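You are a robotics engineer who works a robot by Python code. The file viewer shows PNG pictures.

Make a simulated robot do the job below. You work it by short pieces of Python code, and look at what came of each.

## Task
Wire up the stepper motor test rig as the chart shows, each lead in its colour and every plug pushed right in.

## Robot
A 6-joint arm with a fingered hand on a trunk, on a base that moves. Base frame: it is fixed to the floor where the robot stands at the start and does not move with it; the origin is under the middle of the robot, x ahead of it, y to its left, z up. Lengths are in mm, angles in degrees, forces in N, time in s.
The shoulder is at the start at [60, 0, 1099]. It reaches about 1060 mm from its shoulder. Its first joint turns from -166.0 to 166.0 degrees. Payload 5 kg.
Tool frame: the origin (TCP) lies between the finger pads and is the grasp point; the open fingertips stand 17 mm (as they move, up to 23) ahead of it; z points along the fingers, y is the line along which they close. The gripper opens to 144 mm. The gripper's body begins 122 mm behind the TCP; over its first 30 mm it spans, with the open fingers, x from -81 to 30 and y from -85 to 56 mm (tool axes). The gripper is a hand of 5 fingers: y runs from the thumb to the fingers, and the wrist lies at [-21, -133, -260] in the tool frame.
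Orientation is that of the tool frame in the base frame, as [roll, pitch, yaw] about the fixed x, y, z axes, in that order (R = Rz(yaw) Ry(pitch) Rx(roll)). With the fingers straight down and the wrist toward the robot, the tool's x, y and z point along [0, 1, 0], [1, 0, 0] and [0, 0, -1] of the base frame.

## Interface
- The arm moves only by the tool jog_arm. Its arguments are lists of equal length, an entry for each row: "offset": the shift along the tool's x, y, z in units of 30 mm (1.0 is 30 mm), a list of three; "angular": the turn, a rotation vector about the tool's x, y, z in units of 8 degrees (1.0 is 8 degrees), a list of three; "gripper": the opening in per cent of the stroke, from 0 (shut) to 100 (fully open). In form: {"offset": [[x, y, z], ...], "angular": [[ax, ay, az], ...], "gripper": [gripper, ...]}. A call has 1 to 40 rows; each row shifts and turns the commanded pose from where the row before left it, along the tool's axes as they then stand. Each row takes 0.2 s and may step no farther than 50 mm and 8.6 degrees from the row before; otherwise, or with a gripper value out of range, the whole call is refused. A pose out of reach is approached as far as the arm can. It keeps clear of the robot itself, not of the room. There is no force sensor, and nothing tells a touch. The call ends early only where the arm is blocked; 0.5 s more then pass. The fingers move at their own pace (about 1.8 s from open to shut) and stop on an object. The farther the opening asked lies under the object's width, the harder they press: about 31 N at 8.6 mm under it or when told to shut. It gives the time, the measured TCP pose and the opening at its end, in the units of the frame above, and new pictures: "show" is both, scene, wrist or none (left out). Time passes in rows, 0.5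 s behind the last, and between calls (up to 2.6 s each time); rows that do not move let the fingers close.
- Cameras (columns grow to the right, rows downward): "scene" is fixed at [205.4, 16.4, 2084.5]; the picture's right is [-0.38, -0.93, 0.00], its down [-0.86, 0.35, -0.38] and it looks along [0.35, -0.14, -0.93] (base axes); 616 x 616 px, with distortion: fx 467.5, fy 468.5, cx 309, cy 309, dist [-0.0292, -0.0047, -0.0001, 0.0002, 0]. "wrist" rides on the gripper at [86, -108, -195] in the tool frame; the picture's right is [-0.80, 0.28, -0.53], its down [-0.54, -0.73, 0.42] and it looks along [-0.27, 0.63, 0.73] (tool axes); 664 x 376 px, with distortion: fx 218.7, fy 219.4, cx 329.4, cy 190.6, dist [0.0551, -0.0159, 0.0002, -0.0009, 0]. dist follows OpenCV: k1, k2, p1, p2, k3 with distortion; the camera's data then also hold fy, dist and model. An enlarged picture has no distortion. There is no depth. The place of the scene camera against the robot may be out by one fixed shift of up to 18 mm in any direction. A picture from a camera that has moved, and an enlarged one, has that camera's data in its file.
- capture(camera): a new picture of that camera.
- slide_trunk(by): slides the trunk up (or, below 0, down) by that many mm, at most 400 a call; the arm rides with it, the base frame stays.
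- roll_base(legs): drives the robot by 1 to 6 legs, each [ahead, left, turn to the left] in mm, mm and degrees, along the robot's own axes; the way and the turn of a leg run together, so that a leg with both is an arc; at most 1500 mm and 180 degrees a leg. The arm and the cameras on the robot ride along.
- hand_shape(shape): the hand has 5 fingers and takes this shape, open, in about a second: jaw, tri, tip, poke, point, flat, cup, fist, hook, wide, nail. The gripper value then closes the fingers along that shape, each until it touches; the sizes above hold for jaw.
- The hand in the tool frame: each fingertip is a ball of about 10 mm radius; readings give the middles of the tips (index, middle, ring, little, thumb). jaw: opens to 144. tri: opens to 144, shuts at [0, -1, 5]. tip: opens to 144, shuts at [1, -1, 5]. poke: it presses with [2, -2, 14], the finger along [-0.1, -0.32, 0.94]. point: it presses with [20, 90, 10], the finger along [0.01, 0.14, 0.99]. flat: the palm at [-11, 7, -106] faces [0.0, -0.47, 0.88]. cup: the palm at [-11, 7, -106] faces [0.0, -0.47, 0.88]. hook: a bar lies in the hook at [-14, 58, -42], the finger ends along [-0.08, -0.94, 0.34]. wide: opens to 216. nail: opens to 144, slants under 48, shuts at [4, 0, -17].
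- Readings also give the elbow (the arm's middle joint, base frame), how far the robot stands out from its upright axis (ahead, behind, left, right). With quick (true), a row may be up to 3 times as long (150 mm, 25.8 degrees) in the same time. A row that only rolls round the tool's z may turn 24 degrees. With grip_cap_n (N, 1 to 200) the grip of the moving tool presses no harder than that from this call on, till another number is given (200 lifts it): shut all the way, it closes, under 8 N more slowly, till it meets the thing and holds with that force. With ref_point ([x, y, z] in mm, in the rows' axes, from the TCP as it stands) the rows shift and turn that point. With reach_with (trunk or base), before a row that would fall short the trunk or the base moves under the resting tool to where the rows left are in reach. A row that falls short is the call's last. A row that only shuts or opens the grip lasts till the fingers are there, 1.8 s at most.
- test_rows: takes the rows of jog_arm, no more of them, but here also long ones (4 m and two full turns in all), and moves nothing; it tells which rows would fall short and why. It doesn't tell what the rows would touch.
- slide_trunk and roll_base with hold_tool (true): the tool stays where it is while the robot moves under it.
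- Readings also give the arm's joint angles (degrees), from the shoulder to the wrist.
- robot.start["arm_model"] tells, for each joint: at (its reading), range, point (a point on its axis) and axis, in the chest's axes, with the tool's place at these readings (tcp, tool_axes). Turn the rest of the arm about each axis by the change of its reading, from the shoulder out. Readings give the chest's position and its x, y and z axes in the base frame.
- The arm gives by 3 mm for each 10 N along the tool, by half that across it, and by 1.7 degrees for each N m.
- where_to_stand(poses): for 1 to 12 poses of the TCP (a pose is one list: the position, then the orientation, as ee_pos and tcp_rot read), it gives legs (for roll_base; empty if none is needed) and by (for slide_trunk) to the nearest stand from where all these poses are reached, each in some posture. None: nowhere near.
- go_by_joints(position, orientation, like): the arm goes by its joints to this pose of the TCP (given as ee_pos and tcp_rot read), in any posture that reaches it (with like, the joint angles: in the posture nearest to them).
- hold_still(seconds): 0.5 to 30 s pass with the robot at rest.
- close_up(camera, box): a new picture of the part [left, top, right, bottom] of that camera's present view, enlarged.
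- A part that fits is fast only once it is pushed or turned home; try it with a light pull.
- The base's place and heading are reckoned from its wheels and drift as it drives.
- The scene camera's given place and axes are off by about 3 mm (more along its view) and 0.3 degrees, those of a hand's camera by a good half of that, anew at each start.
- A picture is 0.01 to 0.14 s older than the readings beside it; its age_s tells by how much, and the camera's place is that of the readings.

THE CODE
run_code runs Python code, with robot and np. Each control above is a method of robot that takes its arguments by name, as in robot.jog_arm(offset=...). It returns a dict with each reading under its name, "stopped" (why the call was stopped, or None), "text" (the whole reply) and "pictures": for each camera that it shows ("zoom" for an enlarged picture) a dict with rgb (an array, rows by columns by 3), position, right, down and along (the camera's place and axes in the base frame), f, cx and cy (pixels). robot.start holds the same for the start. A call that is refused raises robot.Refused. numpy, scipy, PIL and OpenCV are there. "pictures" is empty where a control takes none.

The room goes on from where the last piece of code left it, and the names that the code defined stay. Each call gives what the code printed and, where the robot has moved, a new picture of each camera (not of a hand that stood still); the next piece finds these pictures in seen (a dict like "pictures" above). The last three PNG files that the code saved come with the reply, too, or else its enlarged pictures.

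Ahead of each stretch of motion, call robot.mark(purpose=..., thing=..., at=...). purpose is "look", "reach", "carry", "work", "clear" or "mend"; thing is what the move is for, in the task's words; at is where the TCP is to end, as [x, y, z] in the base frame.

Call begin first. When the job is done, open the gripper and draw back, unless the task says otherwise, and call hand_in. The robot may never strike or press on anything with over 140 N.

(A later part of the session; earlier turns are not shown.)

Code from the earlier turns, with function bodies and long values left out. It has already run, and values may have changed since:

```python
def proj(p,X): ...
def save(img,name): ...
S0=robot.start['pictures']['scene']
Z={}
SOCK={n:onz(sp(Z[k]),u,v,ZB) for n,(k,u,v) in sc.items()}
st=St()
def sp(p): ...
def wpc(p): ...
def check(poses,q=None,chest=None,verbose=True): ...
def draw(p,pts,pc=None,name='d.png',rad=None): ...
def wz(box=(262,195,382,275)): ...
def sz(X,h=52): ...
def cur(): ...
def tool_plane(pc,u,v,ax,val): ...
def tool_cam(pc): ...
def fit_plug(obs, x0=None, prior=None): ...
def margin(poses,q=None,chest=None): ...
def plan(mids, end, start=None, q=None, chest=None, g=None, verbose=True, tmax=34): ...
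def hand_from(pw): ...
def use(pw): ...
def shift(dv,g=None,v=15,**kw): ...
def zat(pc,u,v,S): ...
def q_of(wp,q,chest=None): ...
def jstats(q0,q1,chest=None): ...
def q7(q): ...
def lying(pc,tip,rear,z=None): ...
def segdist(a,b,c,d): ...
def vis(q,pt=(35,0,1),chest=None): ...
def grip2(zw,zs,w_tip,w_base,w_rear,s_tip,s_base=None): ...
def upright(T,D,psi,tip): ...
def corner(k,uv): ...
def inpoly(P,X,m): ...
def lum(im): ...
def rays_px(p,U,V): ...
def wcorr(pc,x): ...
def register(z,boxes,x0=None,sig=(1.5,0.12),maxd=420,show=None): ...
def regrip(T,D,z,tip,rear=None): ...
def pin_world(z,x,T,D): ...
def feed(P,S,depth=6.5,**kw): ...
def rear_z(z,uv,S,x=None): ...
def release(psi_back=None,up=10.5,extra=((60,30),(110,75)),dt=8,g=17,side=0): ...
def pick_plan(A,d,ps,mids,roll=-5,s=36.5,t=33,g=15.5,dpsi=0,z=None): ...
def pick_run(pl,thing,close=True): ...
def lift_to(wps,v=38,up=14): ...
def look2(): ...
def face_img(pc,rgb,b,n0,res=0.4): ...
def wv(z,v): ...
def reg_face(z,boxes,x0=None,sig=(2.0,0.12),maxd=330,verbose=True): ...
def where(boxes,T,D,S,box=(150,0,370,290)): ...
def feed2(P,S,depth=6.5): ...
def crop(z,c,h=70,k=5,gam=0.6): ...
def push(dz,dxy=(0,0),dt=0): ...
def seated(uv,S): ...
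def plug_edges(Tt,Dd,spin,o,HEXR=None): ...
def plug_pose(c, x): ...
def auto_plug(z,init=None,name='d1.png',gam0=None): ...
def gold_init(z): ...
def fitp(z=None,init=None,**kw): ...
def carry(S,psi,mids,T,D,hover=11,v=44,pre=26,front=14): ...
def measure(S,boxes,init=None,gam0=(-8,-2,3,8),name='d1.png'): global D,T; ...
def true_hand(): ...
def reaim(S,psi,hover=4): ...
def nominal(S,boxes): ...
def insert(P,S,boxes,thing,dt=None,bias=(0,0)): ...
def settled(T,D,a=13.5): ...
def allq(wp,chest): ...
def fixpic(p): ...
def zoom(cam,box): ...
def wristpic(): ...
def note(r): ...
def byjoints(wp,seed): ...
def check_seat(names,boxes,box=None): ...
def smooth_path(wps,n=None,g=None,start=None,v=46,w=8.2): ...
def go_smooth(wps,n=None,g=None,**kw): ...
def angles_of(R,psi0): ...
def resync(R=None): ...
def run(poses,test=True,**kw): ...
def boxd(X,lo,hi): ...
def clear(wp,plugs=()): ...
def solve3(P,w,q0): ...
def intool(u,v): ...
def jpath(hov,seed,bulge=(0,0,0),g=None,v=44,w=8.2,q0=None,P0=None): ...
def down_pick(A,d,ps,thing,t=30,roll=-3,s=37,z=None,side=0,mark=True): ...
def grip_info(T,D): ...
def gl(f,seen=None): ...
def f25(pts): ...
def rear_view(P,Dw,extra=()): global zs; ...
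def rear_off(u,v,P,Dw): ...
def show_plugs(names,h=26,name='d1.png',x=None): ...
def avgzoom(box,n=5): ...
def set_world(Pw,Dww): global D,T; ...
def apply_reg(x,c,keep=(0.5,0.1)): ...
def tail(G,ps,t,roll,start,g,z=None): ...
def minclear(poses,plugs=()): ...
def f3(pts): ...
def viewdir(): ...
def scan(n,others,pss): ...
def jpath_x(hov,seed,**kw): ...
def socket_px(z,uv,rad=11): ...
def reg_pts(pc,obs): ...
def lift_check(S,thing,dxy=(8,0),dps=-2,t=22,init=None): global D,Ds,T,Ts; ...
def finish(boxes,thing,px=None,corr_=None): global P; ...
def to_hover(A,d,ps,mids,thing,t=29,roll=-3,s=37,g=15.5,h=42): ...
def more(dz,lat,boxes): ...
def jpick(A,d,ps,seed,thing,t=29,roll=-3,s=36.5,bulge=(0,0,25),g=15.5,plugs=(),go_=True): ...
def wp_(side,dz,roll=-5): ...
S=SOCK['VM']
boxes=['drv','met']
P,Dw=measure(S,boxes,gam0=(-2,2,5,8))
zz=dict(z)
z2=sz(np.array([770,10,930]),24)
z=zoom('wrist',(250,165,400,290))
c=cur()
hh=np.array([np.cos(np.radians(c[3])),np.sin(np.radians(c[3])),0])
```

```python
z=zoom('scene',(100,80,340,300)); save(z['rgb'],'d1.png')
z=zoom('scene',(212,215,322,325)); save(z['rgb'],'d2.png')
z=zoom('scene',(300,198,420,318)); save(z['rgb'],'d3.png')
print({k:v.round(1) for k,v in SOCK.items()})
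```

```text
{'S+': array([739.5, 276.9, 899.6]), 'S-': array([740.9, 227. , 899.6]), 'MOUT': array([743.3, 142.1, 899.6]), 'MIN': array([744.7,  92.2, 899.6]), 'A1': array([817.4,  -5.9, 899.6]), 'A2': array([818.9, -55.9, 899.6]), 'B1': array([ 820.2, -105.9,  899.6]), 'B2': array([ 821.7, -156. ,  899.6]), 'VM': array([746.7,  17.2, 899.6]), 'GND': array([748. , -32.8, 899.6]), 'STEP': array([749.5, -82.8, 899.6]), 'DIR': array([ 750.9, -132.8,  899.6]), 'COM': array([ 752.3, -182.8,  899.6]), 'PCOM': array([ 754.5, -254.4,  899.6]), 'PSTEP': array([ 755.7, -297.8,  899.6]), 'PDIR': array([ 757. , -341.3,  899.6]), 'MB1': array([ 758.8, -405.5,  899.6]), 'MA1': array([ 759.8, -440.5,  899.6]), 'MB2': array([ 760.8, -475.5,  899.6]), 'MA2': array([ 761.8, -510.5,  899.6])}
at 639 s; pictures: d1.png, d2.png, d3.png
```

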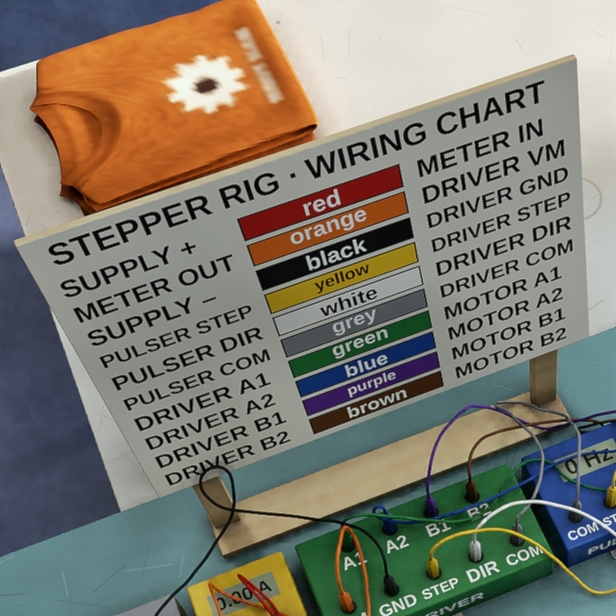

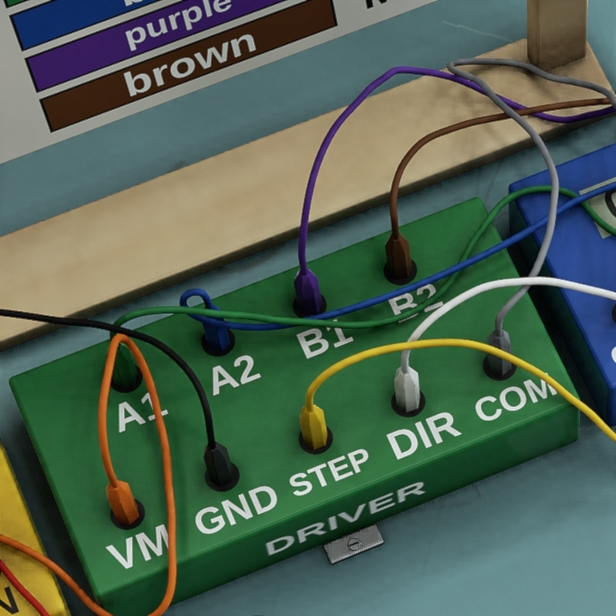

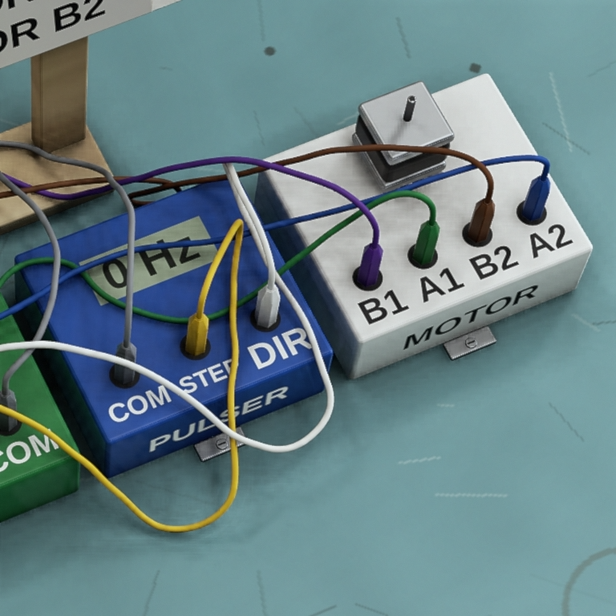

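```python
import cv2
from PIL import Image
tiles=[]
for n in SOCK:
    uv=proj(sp(S0),SOCK[n]+[0,0,18])[0]; z=zoom('scene',[uv[0]-9,uv[1]-9,uv[0]+9,uv[1]+9]); im=(255*(z['rgb']/255.)**0.7).astype(np.uint8).copy()
    for k in (0,36):
        q=proj(sp(z),SOCK[n]+[0,0,k])[0]; cv2.drawMarker(im,(int(q[0]),int(q[1])),(255,0,255),cv2.MARKER_CROSS,18,2)
    im=cv2.resize(im,(260,260),interpolation=cv2.INTER_AREA); cv2.putText(im,n,(4,20),0,0.7,(255,255,0),2); tiles.append(im)
M_=np.vstack([np.hstack(tiles[i:i+5]) for i in range(0,20,5)]); Image.fromarray(M_).save('d2.png')
z=zoom('wrist',(255,115,395,235)); save((255*(z['rgb']/255.)**0.7).astype(np.uint8),'d1.png')
z=zoom('wrist',(180,280,320,376)); save((255*(z['rgb']/255.)**0.7).astype(np.uint8),'d3.png')
```

```text
at 639 s; pictures: d2.png, d1.png, d3.png
```

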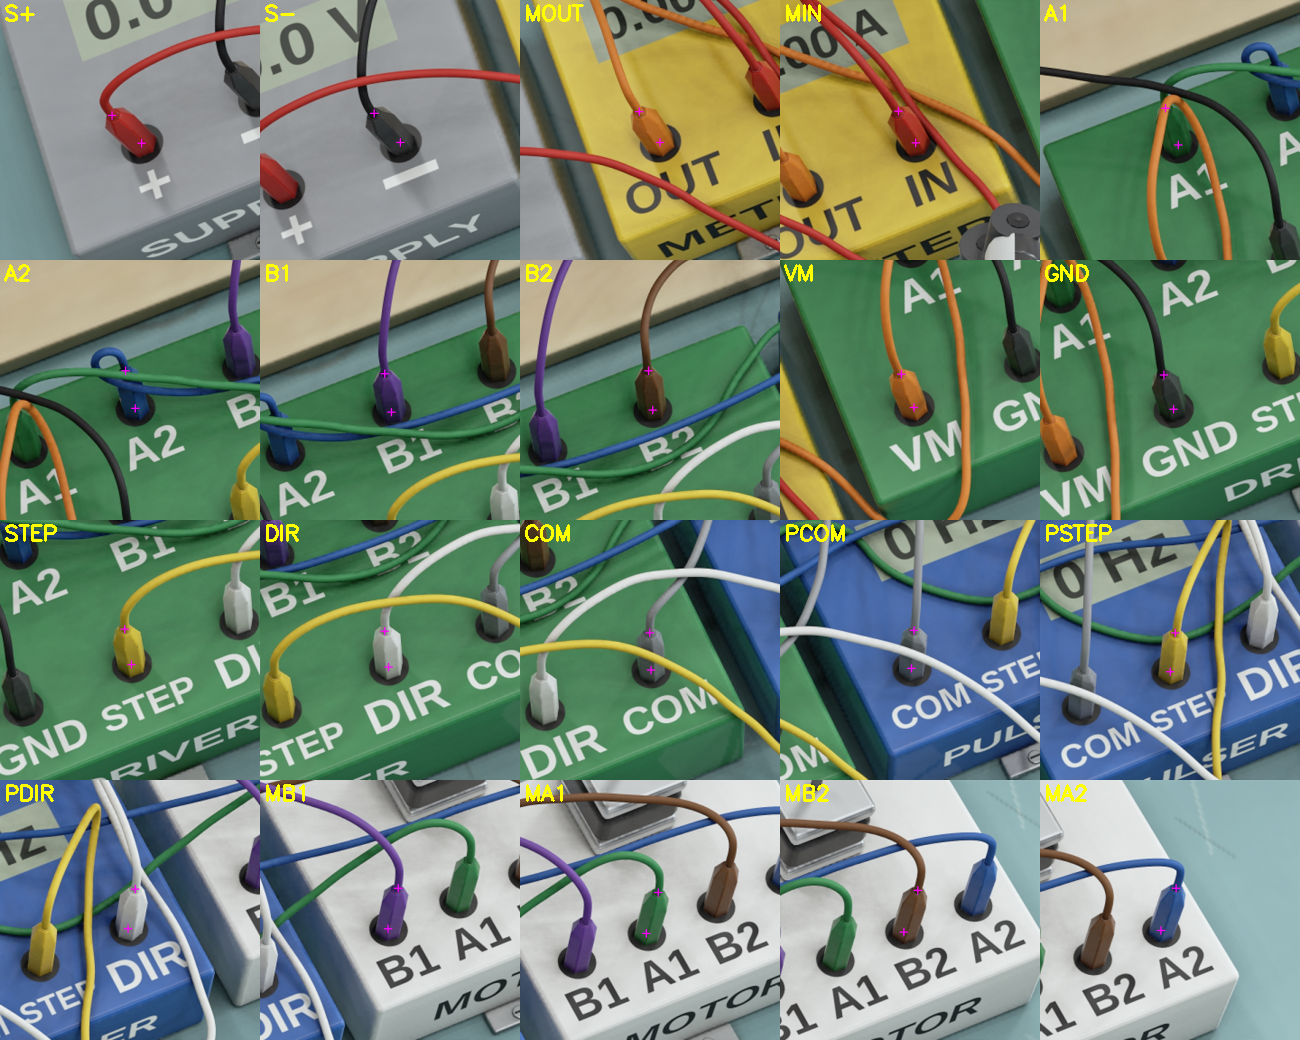

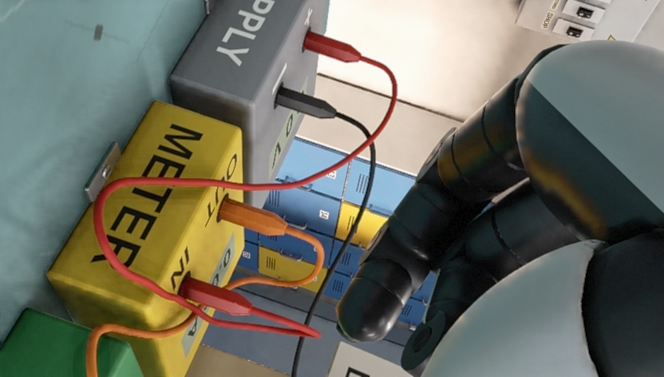

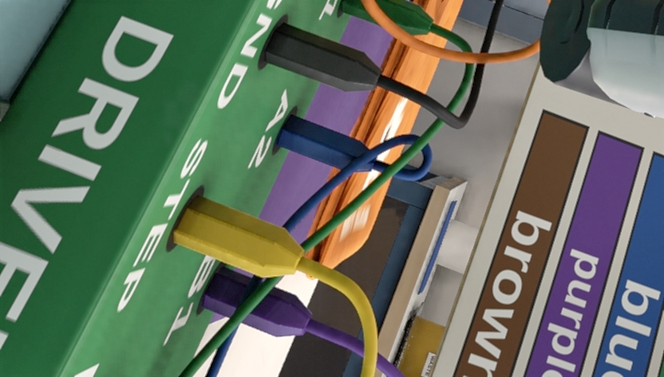

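```python
wp=[570,42,1060,172.5,-42,0]
poses,end=smooth_path([wp],9,None)
gs=np.linspace(15.5,100,len(poses)+1)[1:]
poses=[(p,R,float(g_)) for (p,R,_),g_ in zip(poses,gs)]
ok,Q=check(poses); assert ok
robot.mark(purpose='clear',thing='stepper motor test rig',at=[float(v) for v in poses[-1][0]])
r=run(poses); st.psi,st.t,st.roll=end[3:]
now=robot.capture(camera='scene')['pictures']['scene']['rgb']; old=robot.start['pictures']['scene']['rgb']
Image.fromarray(np.hstack([old,now])).save('d1.png')
df=np.abs(cv2.GaussianBlur(now,(3,3),0).astype(int)-cv2.GaussianBlur(old,(3,3),0).astype(int)).max(2); Image.fromarray(np.clip(df*3,0,255).astype(np.uint8)).save('d2.png')
z=zoom('scene',(115,150,425,460)); save(z['rgb'],'d3.png')
```

```text
rows 9 ok True maxerr 0.0 min [ 19.  -5. 129. -96. -61. -24.] max [ 19.  10. 136. -52. -53.  33.] end [ 19.  -5. 129. -96. -56.  33.] sing 89 maxstep 14
t 641.2 stop None pos [585.6, 57.7, 1049.9] err [-1.28 -1.46  0.08] rot err [-0.35 -0.36 -0.17] w 107.4 q [18.0, -6.0, 130.0, -96.0, -55.0, 33.0] tips [-0.1, 63.5, 6.5] [-0.5, -63.4, 3.9]
at 643 s; pictures: scene, wrist, d1.png, d2.png, d3.png
```

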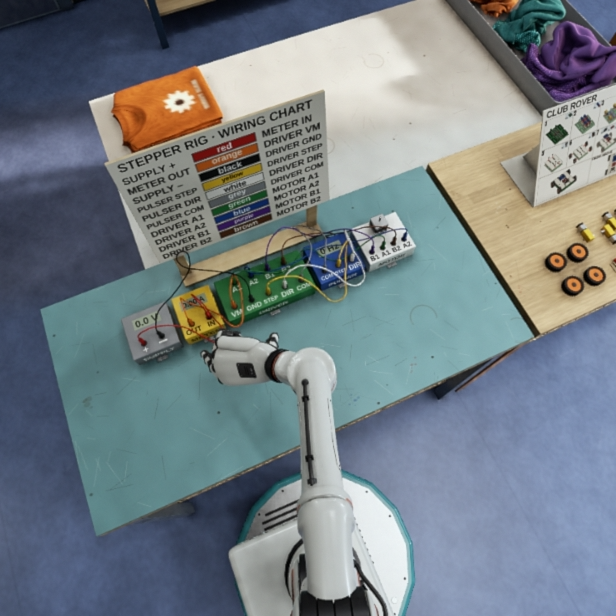

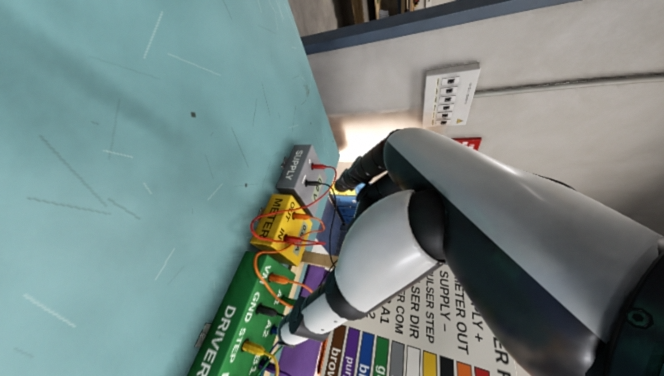

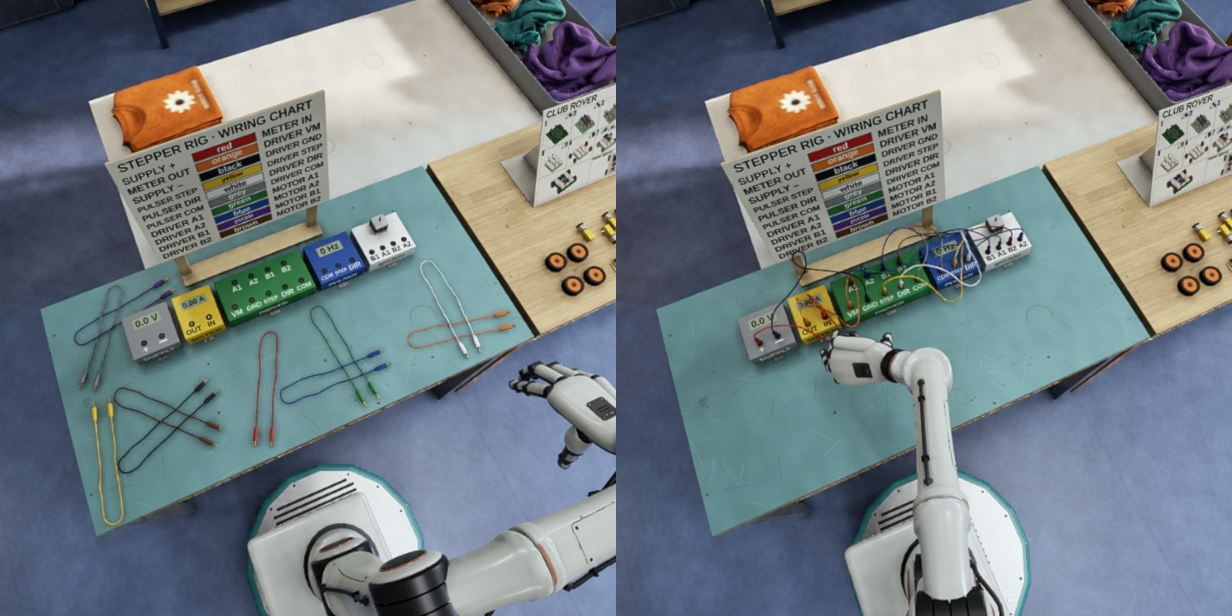

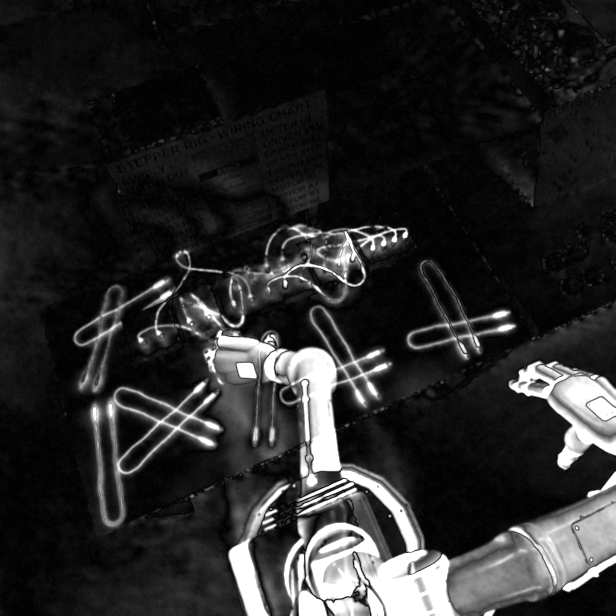

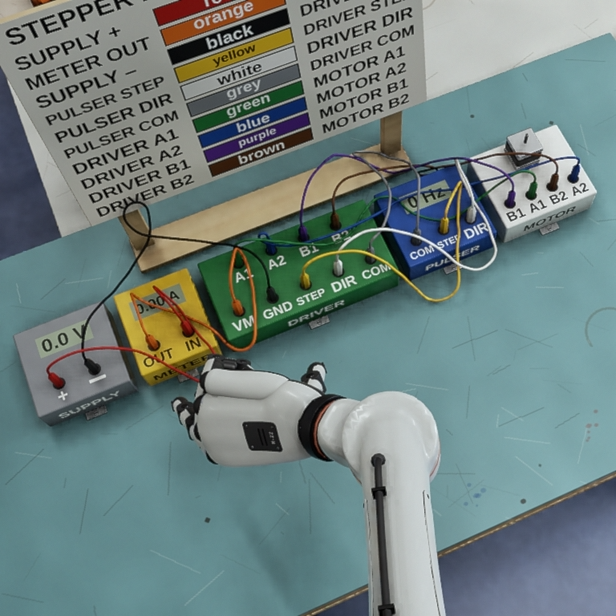

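Request:
hand_in()

```text
Handed in.
```

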